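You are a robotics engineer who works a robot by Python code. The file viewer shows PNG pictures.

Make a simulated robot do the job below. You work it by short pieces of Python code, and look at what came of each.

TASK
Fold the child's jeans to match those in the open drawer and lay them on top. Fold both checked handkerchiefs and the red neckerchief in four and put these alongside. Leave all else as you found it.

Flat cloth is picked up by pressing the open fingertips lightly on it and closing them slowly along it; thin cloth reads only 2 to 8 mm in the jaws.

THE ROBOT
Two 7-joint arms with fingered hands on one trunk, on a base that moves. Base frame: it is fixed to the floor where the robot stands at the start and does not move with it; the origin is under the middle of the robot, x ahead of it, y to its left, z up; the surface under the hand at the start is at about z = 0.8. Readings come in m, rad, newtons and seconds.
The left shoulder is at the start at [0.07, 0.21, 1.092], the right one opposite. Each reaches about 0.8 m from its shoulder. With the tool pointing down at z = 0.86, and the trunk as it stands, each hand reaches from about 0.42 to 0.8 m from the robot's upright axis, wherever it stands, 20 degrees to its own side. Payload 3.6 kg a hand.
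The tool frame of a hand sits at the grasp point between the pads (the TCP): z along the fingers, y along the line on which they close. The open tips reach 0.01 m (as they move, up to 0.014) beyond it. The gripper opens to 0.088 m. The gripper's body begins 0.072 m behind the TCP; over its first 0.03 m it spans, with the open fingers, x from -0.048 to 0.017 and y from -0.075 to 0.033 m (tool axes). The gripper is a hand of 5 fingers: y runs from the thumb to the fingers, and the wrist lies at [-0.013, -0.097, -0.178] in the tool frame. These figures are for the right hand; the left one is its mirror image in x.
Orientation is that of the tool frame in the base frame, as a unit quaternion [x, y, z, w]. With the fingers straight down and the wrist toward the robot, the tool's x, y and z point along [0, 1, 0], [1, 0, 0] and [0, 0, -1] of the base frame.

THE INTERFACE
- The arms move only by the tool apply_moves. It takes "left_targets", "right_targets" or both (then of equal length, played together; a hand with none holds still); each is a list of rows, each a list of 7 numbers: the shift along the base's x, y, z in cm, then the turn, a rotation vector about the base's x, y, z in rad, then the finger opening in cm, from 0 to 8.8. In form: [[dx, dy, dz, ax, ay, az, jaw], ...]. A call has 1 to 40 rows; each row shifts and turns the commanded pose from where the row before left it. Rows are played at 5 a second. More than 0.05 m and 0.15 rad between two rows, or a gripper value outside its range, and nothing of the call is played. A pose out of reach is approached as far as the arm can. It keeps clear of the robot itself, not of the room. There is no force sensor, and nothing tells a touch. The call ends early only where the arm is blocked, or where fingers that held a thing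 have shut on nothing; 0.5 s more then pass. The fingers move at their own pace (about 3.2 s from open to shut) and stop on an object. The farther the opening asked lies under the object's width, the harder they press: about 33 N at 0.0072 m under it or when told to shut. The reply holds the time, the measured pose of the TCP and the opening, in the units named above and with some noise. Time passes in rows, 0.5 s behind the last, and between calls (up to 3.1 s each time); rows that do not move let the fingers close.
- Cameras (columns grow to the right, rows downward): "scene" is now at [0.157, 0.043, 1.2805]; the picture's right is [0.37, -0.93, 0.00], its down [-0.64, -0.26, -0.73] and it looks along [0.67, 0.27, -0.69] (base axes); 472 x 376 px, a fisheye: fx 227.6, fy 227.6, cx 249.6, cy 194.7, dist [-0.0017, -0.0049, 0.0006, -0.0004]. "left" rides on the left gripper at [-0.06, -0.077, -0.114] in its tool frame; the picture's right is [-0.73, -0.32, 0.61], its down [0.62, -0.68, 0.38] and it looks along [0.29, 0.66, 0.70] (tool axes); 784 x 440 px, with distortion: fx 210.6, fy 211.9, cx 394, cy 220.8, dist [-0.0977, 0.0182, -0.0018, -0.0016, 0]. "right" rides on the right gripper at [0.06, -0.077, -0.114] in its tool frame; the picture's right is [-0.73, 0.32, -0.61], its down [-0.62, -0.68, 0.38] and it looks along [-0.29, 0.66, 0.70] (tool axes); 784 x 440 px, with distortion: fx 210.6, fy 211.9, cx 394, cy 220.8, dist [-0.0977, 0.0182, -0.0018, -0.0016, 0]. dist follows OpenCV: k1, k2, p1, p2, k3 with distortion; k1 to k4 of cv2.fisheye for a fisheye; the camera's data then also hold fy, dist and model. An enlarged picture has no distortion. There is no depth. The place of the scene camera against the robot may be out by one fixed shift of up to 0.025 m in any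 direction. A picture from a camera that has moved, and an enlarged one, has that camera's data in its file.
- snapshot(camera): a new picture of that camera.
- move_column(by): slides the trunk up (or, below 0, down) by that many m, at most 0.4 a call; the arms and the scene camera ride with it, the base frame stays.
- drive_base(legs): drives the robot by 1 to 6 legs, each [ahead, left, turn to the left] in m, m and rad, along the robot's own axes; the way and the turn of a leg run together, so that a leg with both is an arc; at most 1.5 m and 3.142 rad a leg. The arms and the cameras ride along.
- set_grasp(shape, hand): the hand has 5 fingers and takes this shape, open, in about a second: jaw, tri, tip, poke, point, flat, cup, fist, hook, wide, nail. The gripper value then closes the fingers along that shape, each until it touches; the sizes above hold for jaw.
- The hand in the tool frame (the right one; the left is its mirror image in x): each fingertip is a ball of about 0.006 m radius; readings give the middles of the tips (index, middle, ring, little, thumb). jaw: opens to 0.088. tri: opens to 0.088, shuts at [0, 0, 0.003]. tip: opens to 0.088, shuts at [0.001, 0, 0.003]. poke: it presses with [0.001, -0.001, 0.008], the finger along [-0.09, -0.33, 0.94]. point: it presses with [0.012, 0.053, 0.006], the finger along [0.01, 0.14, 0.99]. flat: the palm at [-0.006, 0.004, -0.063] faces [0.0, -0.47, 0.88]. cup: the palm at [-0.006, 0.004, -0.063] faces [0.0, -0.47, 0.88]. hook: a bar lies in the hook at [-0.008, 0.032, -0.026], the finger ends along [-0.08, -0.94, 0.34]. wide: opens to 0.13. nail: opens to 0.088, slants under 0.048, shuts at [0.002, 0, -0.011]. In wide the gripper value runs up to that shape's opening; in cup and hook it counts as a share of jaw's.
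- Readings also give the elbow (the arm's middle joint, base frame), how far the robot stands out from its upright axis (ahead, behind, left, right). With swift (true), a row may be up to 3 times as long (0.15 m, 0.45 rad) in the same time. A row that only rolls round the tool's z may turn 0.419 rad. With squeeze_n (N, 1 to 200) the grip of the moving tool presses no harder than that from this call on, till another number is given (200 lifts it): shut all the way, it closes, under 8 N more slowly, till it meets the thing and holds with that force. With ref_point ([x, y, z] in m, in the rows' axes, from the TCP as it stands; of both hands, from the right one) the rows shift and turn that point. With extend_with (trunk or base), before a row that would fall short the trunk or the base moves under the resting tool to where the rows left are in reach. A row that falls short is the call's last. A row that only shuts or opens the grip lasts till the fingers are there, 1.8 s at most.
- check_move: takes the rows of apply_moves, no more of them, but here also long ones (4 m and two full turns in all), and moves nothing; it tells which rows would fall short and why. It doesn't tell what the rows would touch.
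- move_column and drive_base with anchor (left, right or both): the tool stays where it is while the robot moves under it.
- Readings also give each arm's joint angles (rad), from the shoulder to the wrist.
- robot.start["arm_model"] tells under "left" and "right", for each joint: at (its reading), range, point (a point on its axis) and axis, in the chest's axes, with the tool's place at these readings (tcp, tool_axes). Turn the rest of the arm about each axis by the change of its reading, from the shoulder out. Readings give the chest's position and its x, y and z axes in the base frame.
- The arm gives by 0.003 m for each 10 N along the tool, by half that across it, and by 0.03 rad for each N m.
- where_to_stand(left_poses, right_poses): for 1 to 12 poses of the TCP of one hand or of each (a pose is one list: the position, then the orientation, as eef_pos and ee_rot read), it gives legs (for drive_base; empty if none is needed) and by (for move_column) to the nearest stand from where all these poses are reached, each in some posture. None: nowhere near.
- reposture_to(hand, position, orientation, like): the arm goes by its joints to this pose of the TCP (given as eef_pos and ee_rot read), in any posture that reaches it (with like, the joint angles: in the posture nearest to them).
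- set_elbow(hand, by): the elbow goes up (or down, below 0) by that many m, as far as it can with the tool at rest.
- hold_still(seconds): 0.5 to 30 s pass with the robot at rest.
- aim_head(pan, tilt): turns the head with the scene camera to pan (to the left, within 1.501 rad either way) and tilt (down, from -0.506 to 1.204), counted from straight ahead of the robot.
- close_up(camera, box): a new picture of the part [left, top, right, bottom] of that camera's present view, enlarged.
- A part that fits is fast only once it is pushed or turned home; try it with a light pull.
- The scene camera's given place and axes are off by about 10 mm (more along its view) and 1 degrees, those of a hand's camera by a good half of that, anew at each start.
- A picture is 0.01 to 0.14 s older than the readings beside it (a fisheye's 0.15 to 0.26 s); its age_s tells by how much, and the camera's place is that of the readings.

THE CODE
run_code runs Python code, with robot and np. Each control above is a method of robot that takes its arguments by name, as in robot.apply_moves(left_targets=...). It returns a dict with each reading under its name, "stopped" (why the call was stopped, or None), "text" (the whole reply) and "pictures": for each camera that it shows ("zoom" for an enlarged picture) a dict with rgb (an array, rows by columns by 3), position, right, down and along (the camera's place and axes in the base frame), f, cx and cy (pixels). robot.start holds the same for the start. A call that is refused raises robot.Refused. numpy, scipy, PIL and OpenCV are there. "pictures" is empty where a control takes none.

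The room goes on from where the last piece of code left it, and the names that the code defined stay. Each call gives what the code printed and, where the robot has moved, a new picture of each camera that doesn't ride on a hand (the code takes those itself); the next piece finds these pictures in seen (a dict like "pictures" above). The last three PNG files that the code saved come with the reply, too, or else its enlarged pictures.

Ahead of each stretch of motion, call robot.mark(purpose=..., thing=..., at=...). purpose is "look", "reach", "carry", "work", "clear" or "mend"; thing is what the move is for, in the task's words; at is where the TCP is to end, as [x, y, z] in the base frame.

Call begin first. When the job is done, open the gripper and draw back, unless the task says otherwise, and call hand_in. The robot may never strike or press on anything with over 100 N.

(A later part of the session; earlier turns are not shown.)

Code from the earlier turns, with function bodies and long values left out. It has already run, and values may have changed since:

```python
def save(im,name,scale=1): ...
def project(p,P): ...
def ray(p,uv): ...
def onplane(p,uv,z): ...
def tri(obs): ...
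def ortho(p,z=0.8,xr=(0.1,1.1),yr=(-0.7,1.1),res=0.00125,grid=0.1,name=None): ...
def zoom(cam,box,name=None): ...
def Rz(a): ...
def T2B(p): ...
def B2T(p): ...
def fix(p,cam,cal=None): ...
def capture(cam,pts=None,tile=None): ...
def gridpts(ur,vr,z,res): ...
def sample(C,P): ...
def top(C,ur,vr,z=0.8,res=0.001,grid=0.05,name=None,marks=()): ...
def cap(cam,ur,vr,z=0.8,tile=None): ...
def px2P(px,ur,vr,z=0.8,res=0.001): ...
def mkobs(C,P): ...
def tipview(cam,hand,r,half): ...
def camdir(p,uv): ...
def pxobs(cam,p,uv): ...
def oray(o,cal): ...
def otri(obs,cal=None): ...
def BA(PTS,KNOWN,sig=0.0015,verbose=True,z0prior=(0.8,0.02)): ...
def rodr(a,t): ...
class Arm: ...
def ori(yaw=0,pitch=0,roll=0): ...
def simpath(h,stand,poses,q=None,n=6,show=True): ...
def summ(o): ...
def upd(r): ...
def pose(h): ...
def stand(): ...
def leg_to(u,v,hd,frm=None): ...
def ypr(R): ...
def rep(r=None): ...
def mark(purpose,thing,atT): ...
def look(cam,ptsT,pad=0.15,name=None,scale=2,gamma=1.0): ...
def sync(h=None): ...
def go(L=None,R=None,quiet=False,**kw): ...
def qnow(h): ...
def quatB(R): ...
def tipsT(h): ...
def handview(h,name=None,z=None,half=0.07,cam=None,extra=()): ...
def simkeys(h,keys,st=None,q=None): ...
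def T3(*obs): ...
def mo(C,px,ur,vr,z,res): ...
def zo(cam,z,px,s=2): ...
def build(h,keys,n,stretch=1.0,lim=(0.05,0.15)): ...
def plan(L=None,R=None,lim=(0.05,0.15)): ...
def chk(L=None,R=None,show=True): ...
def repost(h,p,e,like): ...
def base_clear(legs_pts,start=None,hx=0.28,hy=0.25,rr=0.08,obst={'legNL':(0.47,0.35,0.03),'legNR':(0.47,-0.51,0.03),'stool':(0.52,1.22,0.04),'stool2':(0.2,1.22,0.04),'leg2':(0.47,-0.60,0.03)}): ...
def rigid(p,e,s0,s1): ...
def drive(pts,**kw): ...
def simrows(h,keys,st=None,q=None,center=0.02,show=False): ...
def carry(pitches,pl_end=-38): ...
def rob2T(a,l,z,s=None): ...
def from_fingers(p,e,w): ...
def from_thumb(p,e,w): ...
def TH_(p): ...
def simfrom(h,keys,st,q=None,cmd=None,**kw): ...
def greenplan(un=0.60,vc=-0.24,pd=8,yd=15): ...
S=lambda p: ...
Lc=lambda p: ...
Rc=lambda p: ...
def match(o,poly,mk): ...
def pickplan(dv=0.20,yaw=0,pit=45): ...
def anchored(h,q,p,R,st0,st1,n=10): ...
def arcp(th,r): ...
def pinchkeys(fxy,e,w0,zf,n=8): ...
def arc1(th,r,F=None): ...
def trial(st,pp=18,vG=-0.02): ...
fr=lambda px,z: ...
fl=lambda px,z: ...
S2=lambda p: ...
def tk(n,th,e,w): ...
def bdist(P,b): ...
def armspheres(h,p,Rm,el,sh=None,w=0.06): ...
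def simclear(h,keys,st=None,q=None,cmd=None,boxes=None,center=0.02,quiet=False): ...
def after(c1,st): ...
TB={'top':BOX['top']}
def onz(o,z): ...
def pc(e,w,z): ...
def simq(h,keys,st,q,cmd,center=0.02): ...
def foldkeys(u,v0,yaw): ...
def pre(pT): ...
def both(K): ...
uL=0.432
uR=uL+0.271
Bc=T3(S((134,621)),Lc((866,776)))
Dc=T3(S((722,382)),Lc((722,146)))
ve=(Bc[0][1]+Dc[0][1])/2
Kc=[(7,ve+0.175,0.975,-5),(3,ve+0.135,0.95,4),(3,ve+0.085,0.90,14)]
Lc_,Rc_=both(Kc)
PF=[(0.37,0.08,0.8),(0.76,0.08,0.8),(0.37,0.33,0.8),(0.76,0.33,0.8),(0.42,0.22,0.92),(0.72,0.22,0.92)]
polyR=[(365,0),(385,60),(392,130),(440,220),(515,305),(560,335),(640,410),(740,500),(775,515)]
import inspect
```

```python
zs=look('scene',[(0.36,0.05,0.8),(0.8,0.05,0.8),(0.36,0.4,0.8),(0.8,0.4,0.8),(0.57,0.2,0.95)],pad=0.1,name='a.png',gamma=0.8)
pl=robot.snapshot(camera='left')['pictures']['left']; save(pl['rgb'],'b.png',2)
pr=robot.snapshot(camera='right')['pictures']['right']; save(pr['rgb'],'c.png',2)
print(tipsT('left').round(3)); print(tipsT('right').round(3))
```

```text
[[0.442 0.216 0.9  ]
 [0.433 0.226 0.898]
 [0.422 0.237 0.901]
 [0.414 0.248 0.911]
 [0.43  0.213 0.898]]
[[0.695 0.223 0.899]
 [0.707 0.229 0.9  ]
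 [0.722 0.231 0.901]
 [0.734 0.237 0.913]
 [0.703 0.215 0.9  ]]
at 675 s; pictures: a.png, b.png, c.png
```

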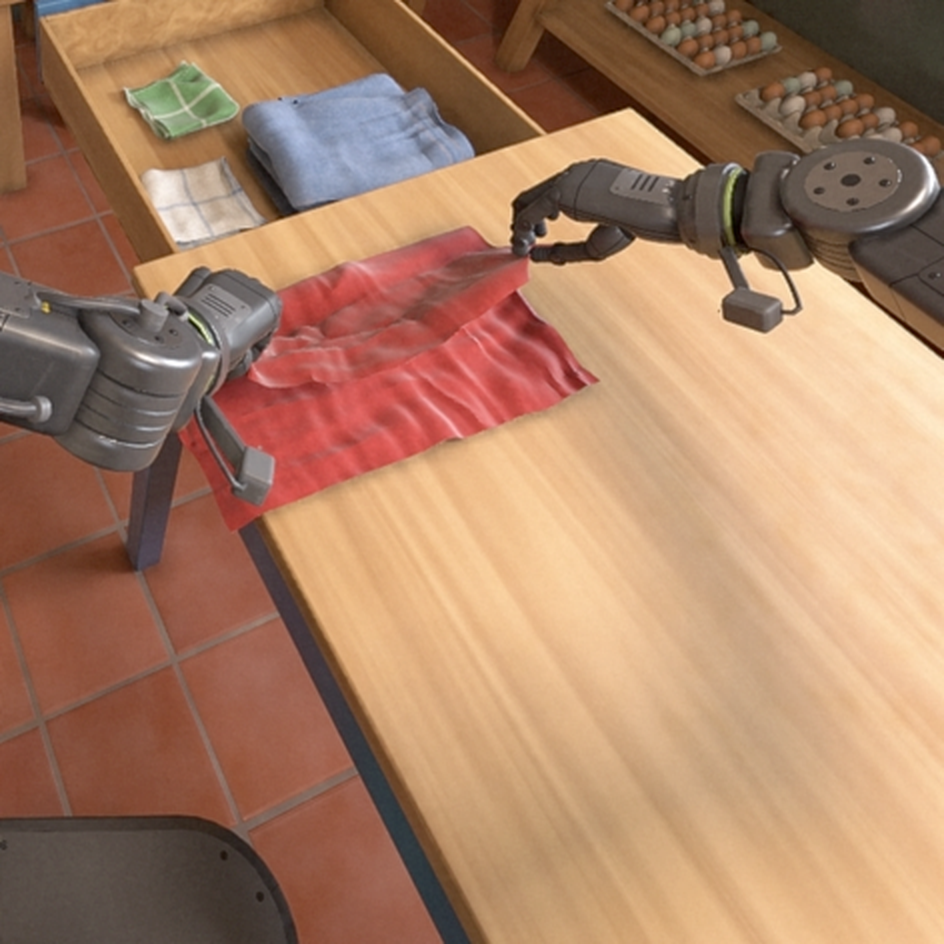

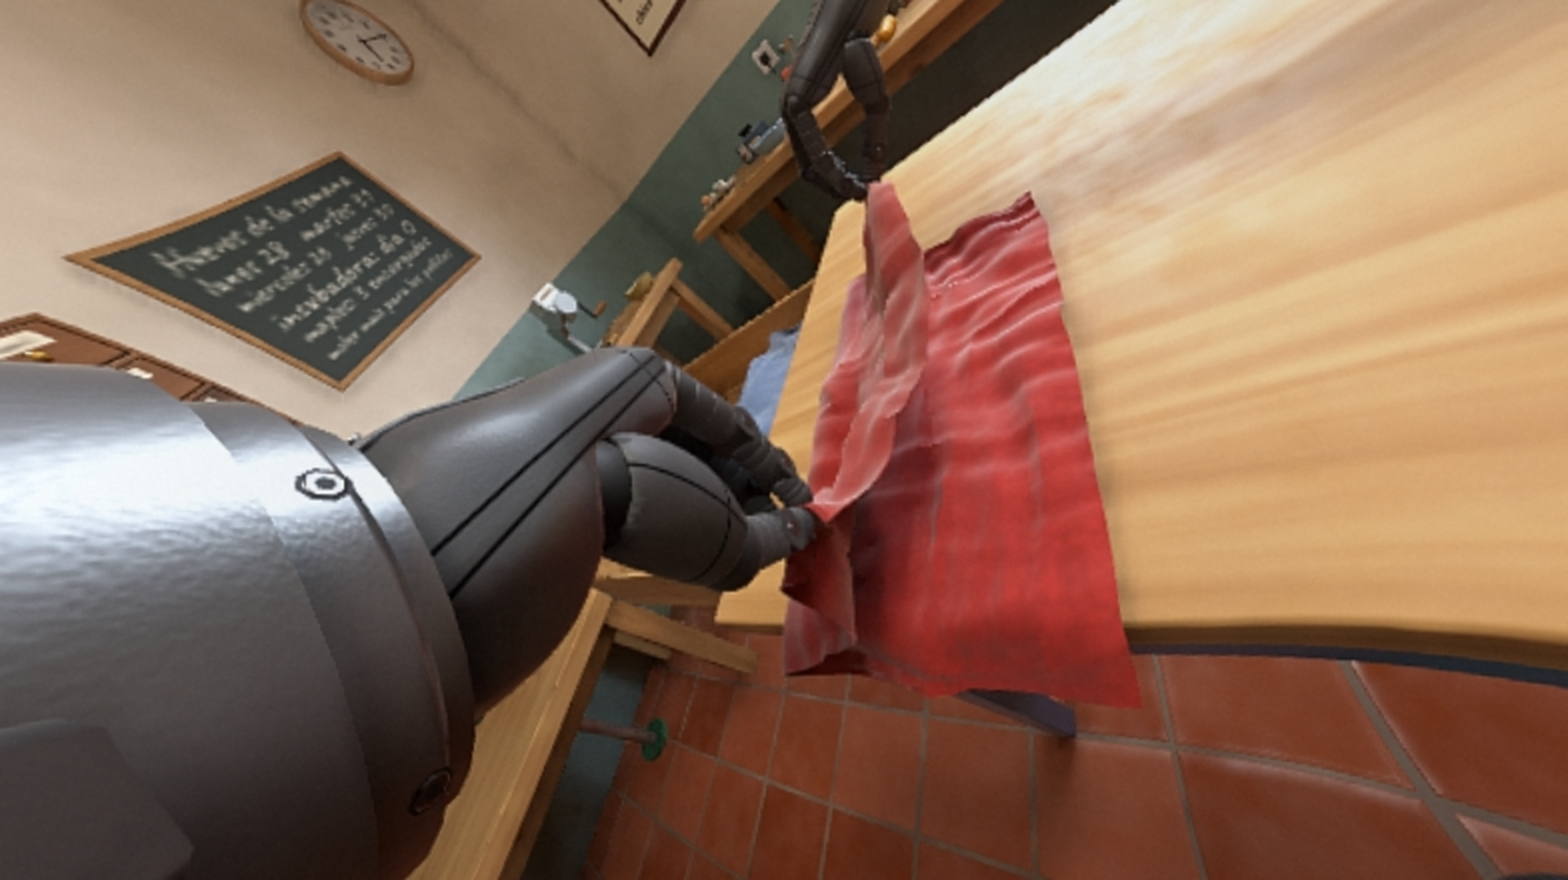

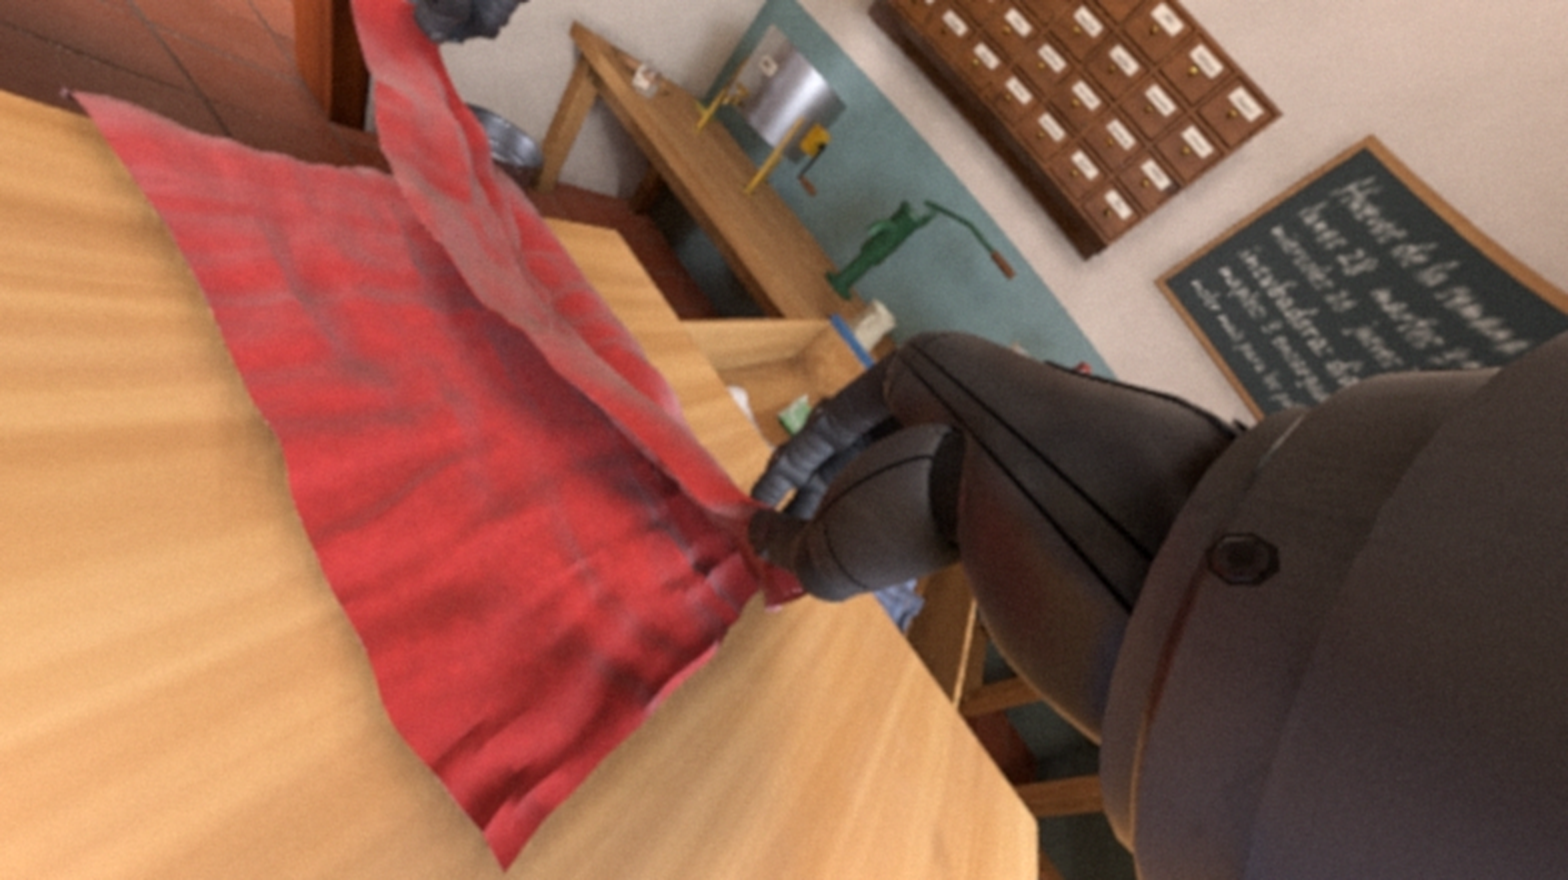

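```python
L,R=both([(3,0.190,0.870,19),(3,0.168,0.836,25)])
R[-1]=(3,(uR,0.165,0.836),(116,25),None)
if chk(L,R):
    mark('work','red neckerchief (first fold)',(uL,0.162,0.825))
    go(L,R)
    zs=look('scene',[(0.36,0.08,0.8),(0.78,0.08,0.8),(0.36,0.34,0.8),(0.78,0.34,0.8),(0.57,0.2,0.86)],pad=0.05,name='a.png',gamma=0.8)
    pl=robot.snapshot(camera='left')['pictures']['left']; save(pl['rgb'],'b.png',2)
    pr=robot.snapshot(camera='right')['pictures']['right']; save(pr['rgb'],'c.png',2)
```

```text
check (6 rows): every row is in reach
left dev mm [-0.7  0.9  0.5] deg [-0.1  0.   0.2]
right dev mm [-2.1  2.4  0.5] deg [-0.4 -0.1 -0.1]
left [0.4313 0.1689 0.8365] [30.2 24.9 -0.1] w 0.0044 q [ 1.04  0.2  -2.03  1.75 -0.32 -1.    1.74] elbow [0.05 0.22 1.08]
right [0.7009 0.1674 0.8365] [1.159e+02 2.460e+01 1.000e-01] w 0.0078 q [ 0.22  1.   -0.51  1.19  2.37 -0.8  -1.66] elbow [ 0.65 -0.2   1.08]
stand [ 0.165 -0.168 69.557  1.25 ] t 677.2
at 677 s; pictures: scene, a.png, b.png, c.png
```

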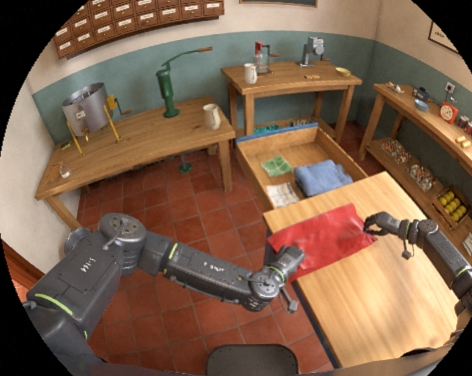

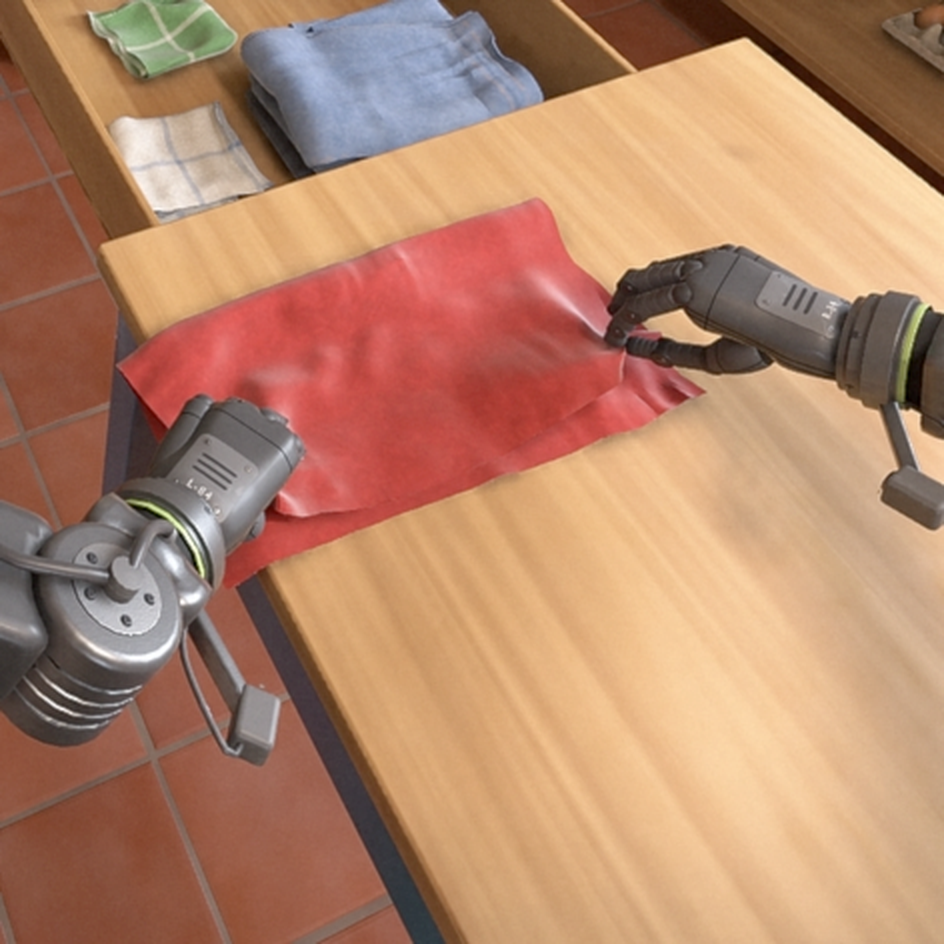

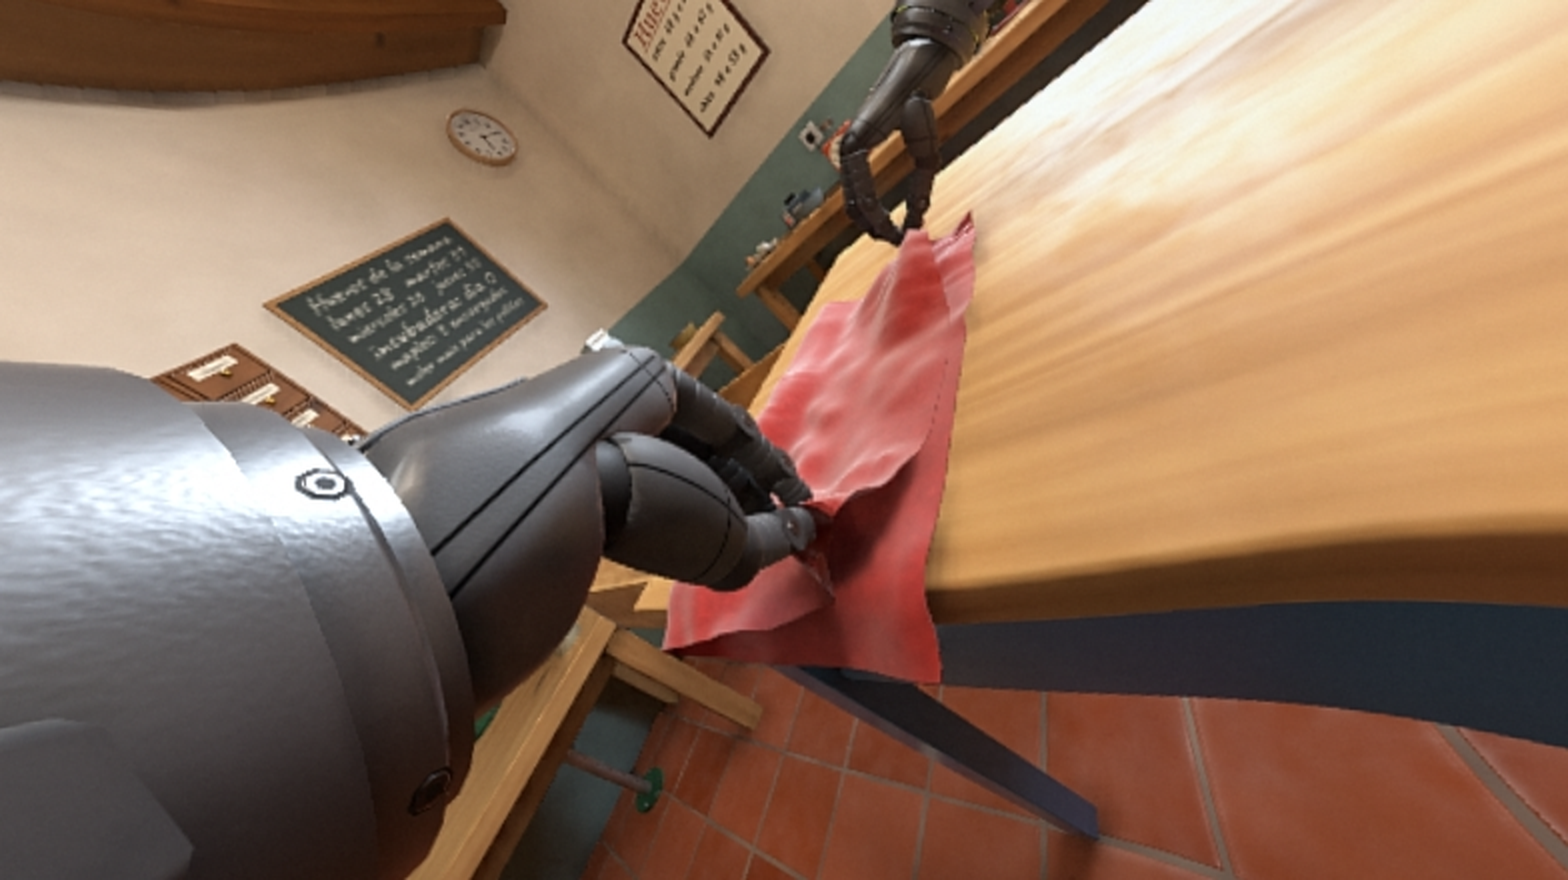

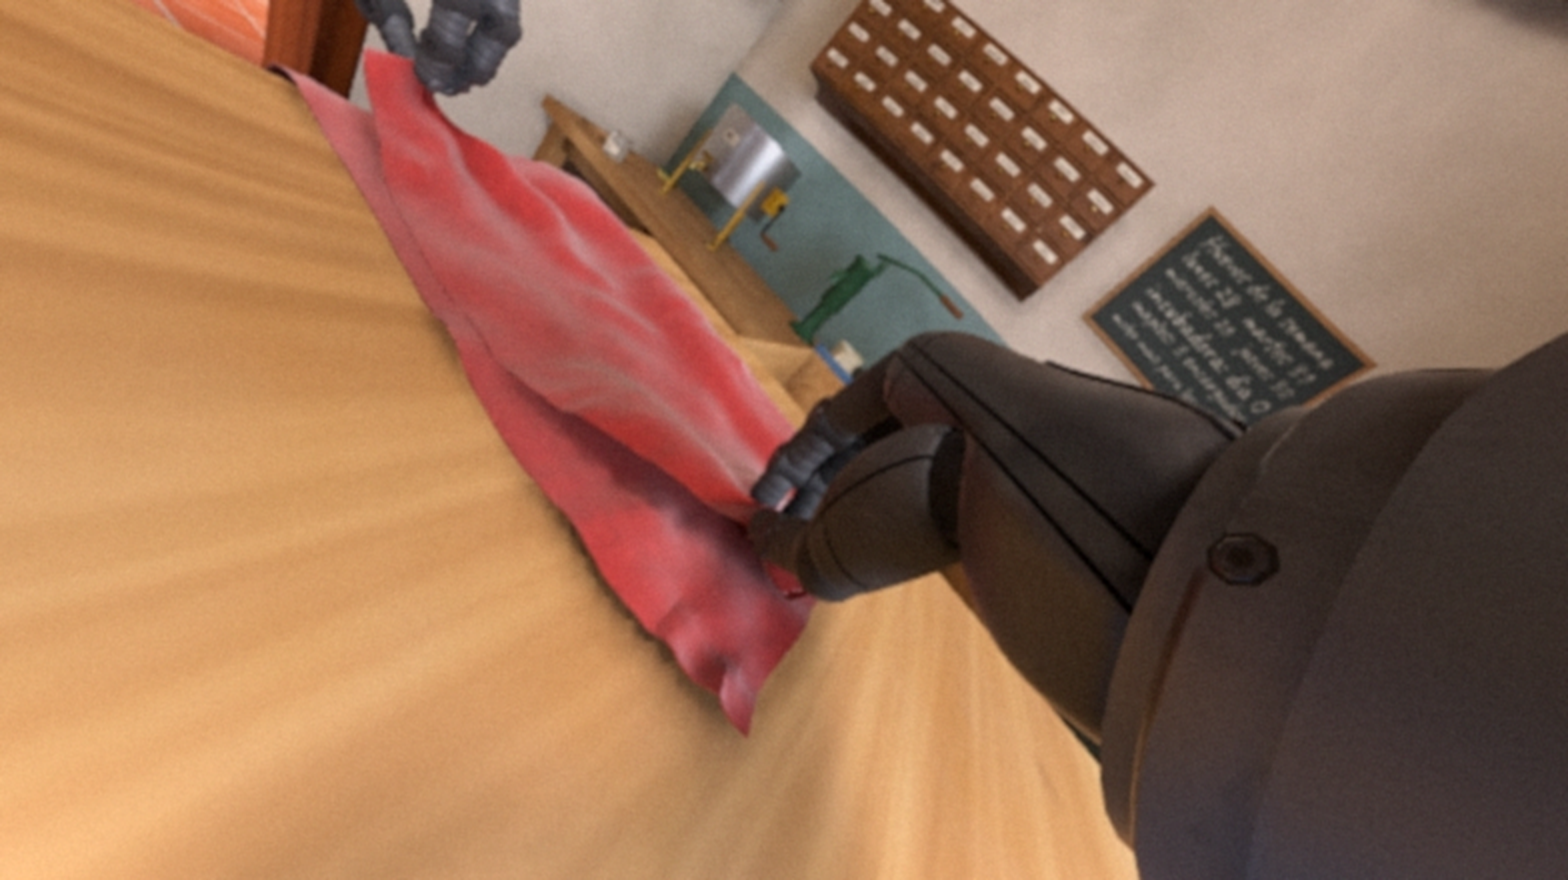

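```python
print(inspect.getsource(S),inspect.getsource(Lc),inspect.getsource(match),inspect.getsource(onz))
for n,p in dict(B=(222,585),bm=(440,499),b2=(560,455),D=(706,391),spn=(118,366),spf=(540,199),sp2=(165,328),sp3=(350,258)).items(): print(n,onz(S(p),0.803).round(3))
for n,p in dict(t1=(275,510),t2=(310,515),t3=(400,502),t4=(520,440),t5=(620,382)).items(): print(n,[onz(S(p),z).round(3) for z in (0.806,0.82,0.835)])
zl=look('left',[(0.38,0.11,0.8),(0.75,0.11,0.8),(0.38,0.22,0.8),(0.75,0.22,0.85),(0.43,0.17,0.85)],pad=0.05,name='b.png',gamma=0.8)
zr=look('right',[(0.40,0.11,0.8),(0.75,0.11,0.8),(0.40,0.2,0.8),(0.75,0.2,0.8),(0.7,0.17,0.85)],pad=0.05,name='c.png',gamma=0.8)
```

```text
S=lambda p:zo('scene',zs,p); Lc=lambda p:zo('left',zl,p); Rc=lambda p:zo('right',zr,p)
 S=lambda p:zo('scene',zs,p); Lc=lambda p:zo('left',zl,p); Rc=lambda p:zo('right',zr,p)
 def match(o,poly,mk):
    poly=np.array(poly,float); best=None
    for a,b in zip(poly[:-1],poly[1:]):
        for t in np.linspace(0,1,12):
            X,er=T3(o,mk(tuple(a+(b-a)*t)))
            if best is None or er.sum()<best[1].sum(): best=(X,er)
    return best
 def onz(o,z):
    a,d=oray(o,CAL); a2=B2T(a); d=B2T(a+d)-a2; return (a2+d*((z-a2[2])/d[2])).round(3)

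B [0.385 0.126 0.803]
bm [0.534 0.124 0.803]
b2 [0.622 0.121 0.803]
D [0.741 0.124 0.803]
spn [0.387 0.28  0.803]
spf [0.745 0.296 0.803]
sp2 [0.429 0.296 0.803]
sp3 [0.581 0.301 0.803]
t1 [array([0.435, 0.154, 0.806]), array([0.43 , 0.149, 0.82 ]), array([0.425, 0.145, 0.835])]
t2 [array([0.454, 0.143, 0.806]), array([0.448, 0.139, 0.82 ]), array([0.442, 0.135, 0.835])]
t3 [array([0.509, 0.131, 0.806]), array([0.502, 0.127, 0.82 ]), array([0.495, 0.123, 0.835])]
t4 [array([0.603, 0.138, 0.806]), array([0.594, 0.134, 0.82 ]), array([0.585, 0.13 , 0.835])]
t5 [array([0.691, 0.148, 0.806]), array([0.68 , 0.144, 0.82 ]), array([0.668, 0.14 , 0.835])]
at 677 s; pictures: b.png, c.png
```

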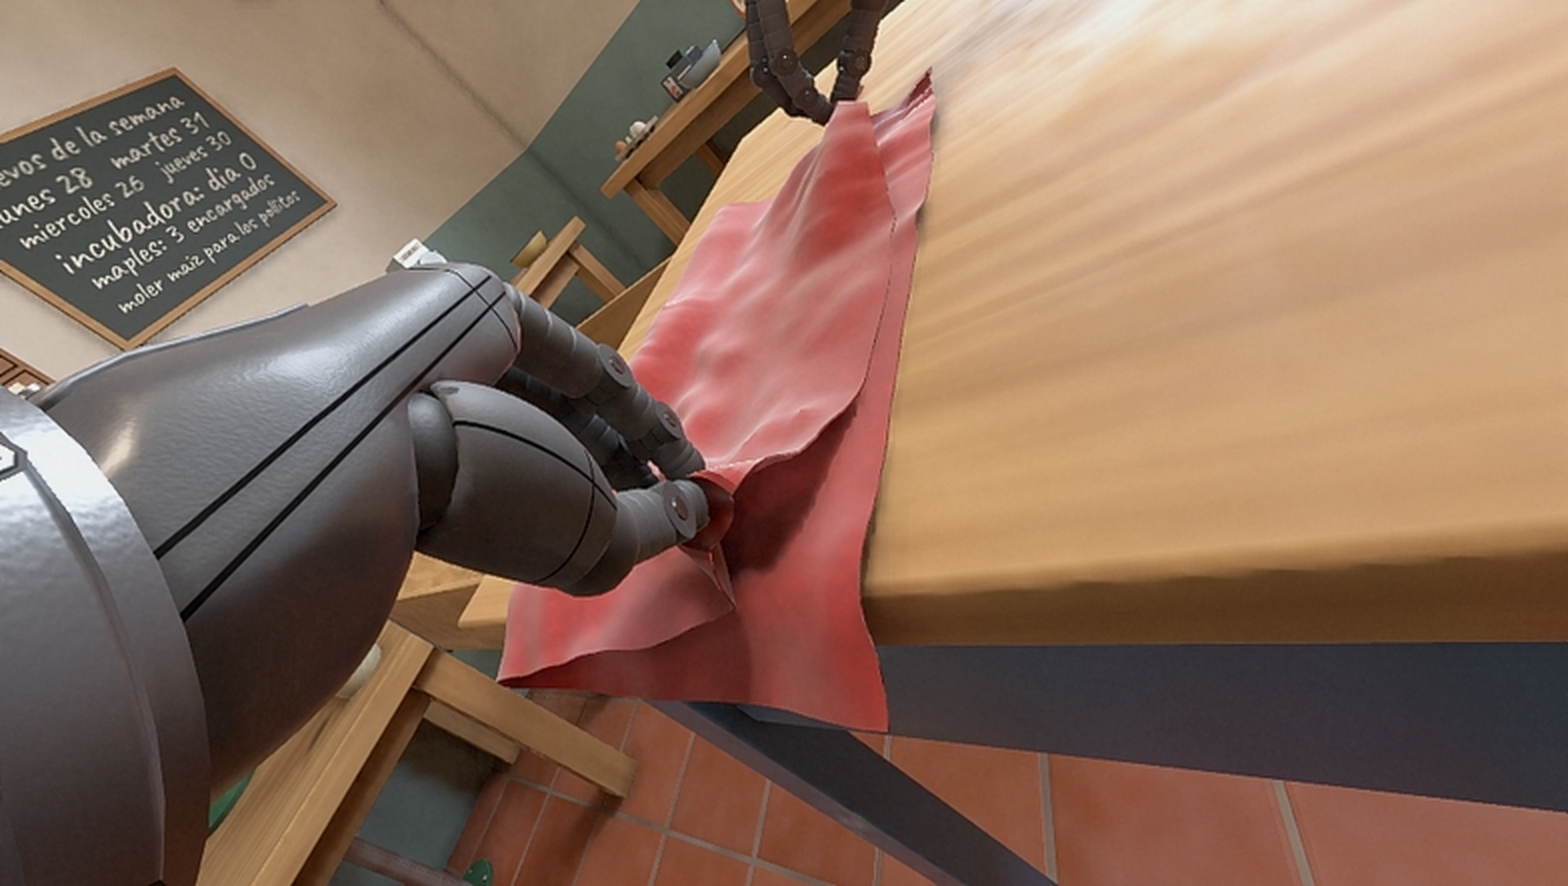

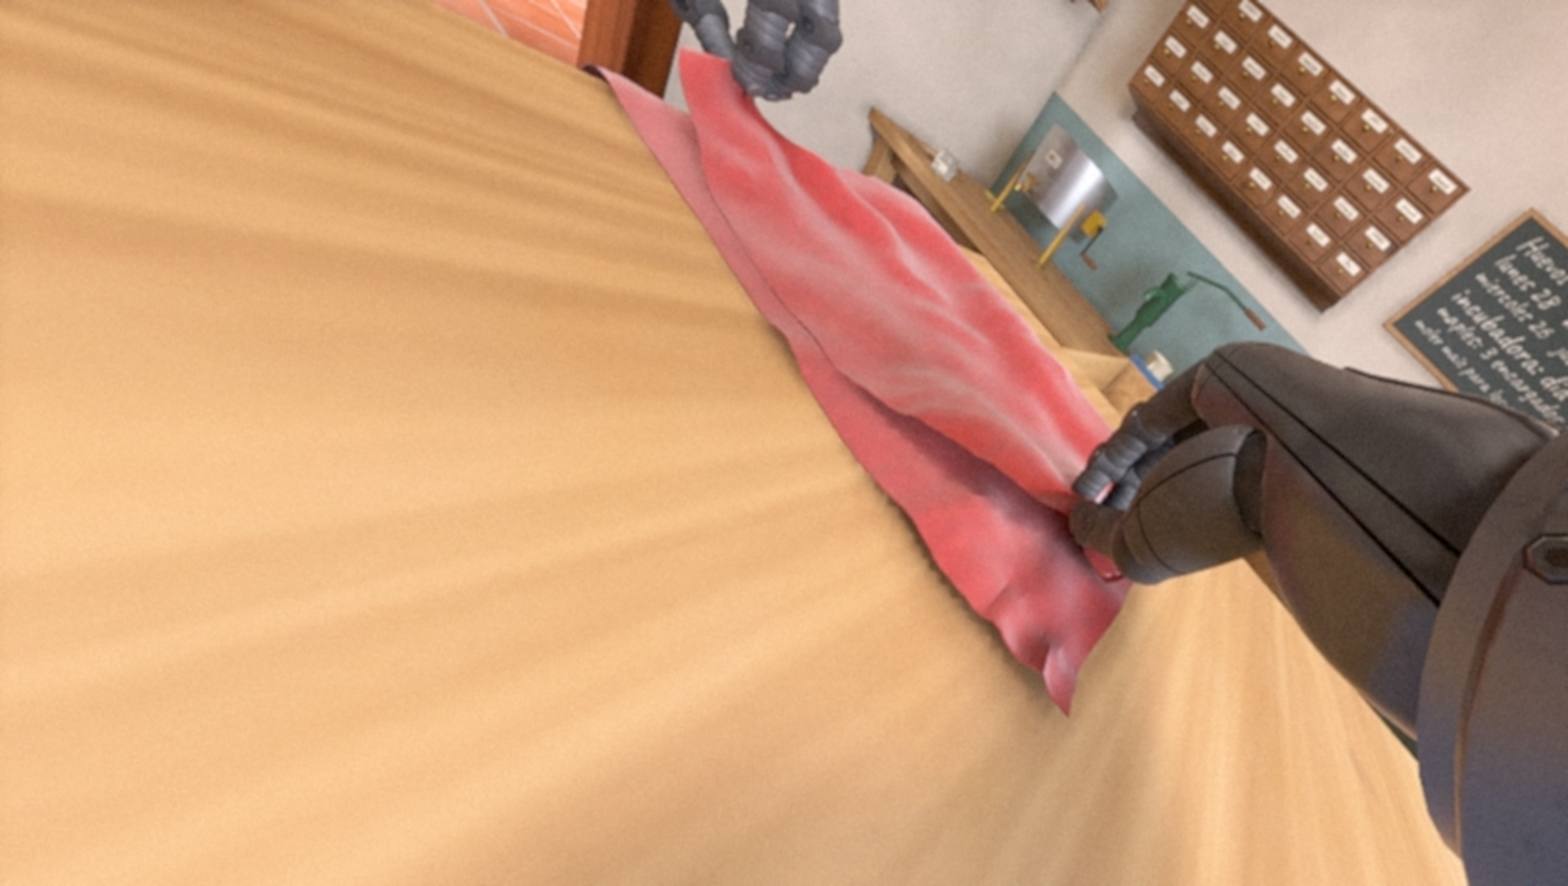

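```python
p=pose('left')[0]
zl=look('left',[p+[-0.04,-0.04,-0.035],p+[0.03,0.03,0.01],p+[-0.04,0.03,-0.03],p+[0.03,-0.04,0]],pad=0.05,name='a.png',gamma=0.65)
p=pose('right')[0]
zr=look('right',[p+[-0.04,-0.04,-0.035],p+[0.04,0.03,0.01],p+[-0.04,0.03,-0.03],p+[0.04,-0.04,-0.03]],pad=0.05,name='b.png',gamma=0.65)
zs=look('scene',[p+[-0.05,-0.05,-0.035],p+[0.05,0.05,0.01],p+[-0.05,0.05,-0.03],p+[0.05,-0.05,-0.03]],pad=0.05,name='c.png',gamma=0.75)
```

```text
at 677 s; pictures: a.png, b.png, c.png
```

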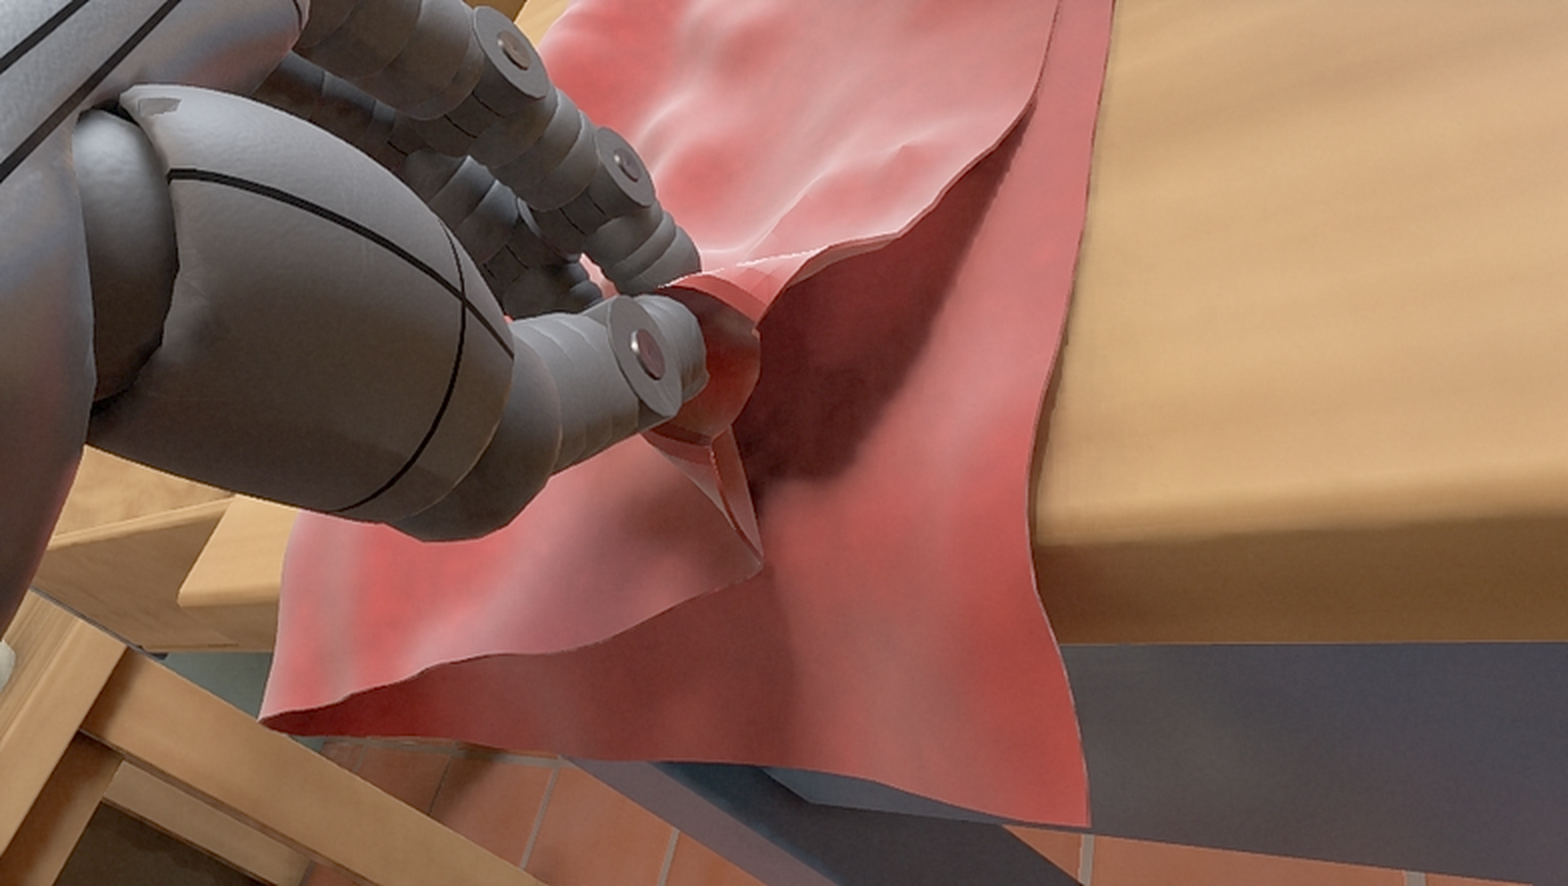

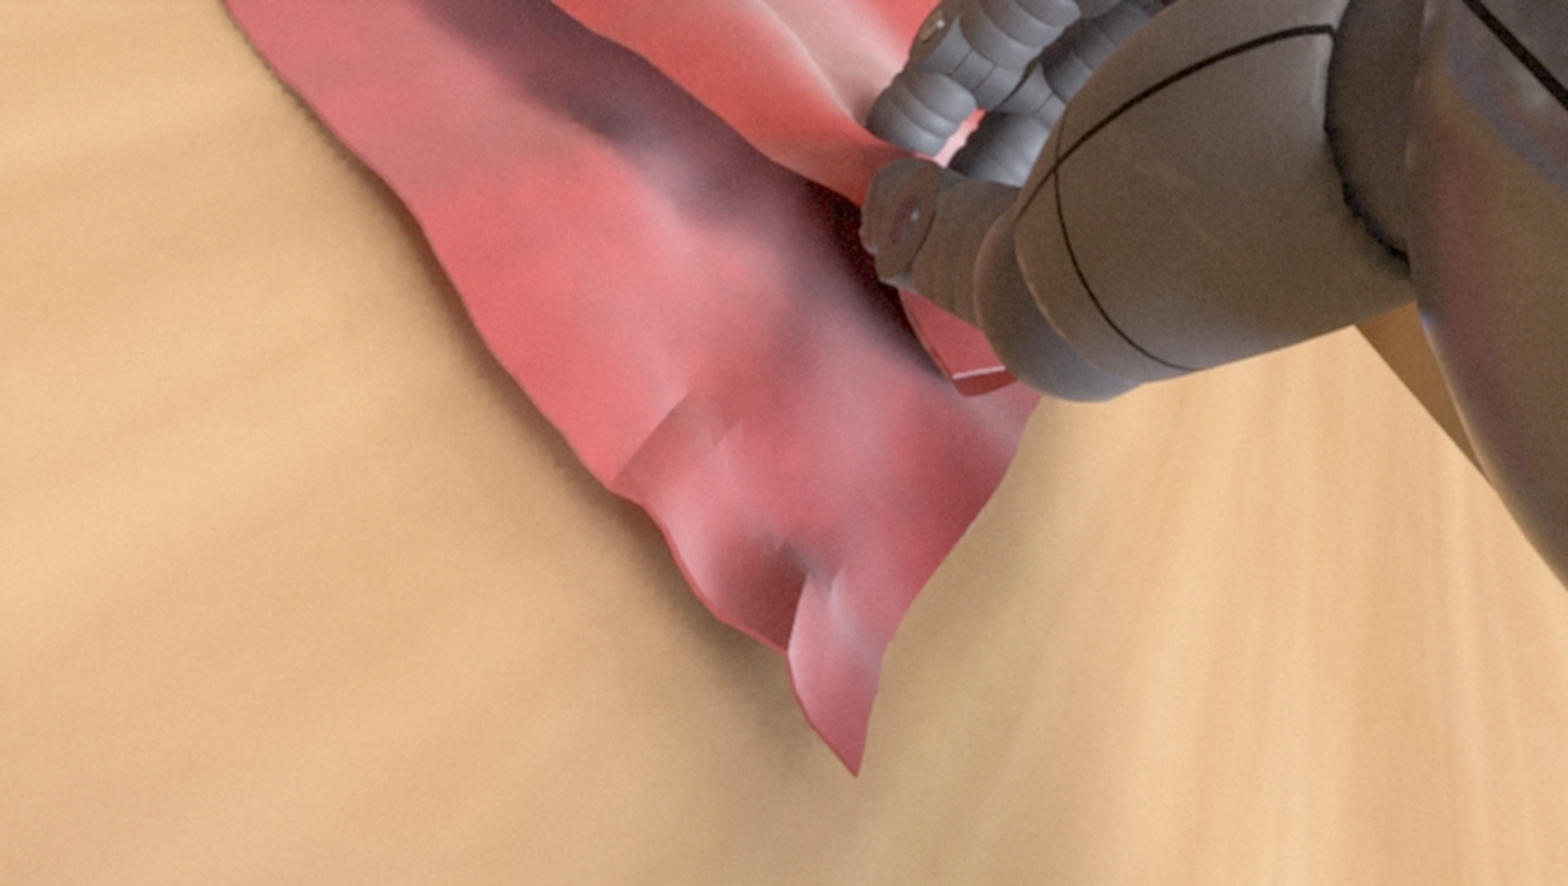

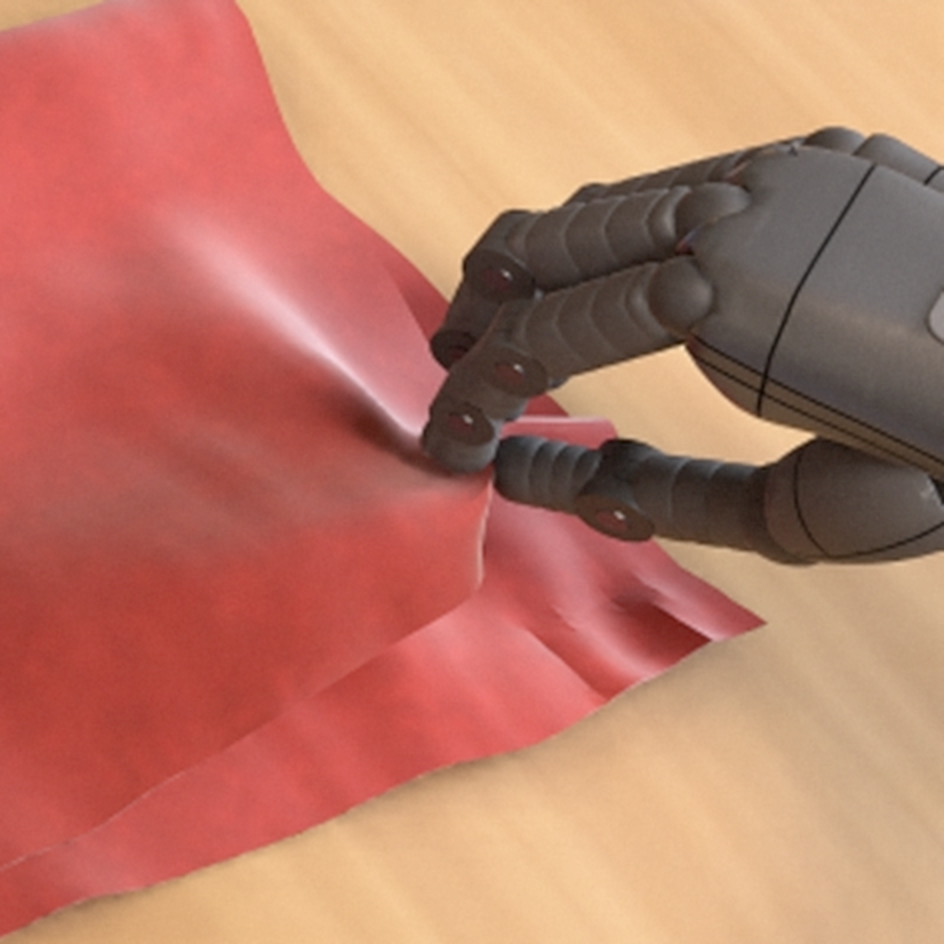

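```python
L=[(2,(0.430,0.161,0.832),(30,25),None),(1,None,None,0.032),(2,(0.418,0.152,0.852),(30,25),0.055),(2,(0.400,0.148,0.89),(28,27),0.07)]
R=[(2,(0.705,0.157,0.832),(116,25),None),(1,None,None,0.032),(2,(0.712,0.143,0.852),(116,25),0.055),(2,(0.716,0.120,0.90),(114,25),0.07)]
if chk(L,R):
    mark('work','red neckerchief (first fold)',(0.43,0.161,0.832))
    go(L[:2],R[:2],quiet=True)
    mark('clear','red neckerchief',(0.40,0.148,0.89))
    go(L[2:],R[2:])
    zs=look('scene',[(0.36,0.08,0.8),(0.78,0.08,0.8),(0.36,0.34,0.8),(0.78,0.34,0.8)],pad=0.05,name='a.png',gamma=0.8)
    zl=look('left',[(0.37,0.11,0.8),(0.75,0.11,0.8),(0.37,0.31,0.8),(0.75,0.31,0.8)],pad=0.05,name='b.png',gamma=0.8)
    zr=look('right',[(0.40,0.11,0.8),(0.76,0.11,0.8),(0.40,0.3,0.8),(0.76,0.3,0.8)],pad=0.05,name='c.png',gamma=0.8)
```

```text
check (7 rows): every row is in reach
left dev mm [-0.3  1.2  1.5] deg [-0.1 -0.   0.1]
right dev mm [-1.7  2.8  0.3] deg [-0.4 -0.1  0.2]
left [0.3997 0.1492 0.8915] [28.2 27.  -0.1] w 0.0697 q [ 1.11  0.32 -2.02  2.03 -0.31 -1.12  1.67] elbow [0.02 0.24 1.1 ]
right [0.7143 0.1228 0.9003] [1.142e+02 2.460e+01 1.000e-01] w 0.0694 q [-0.11  1.22 -0.23  1.46  2.46 -0.74 -1.58] elbow [ 0.66 -0.26  1.14]
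stand [ 0.165 -0.168 69.557  1.25 ] t 680.1
at 680 s; pictures: scene, a.png, b.png, c.png
```

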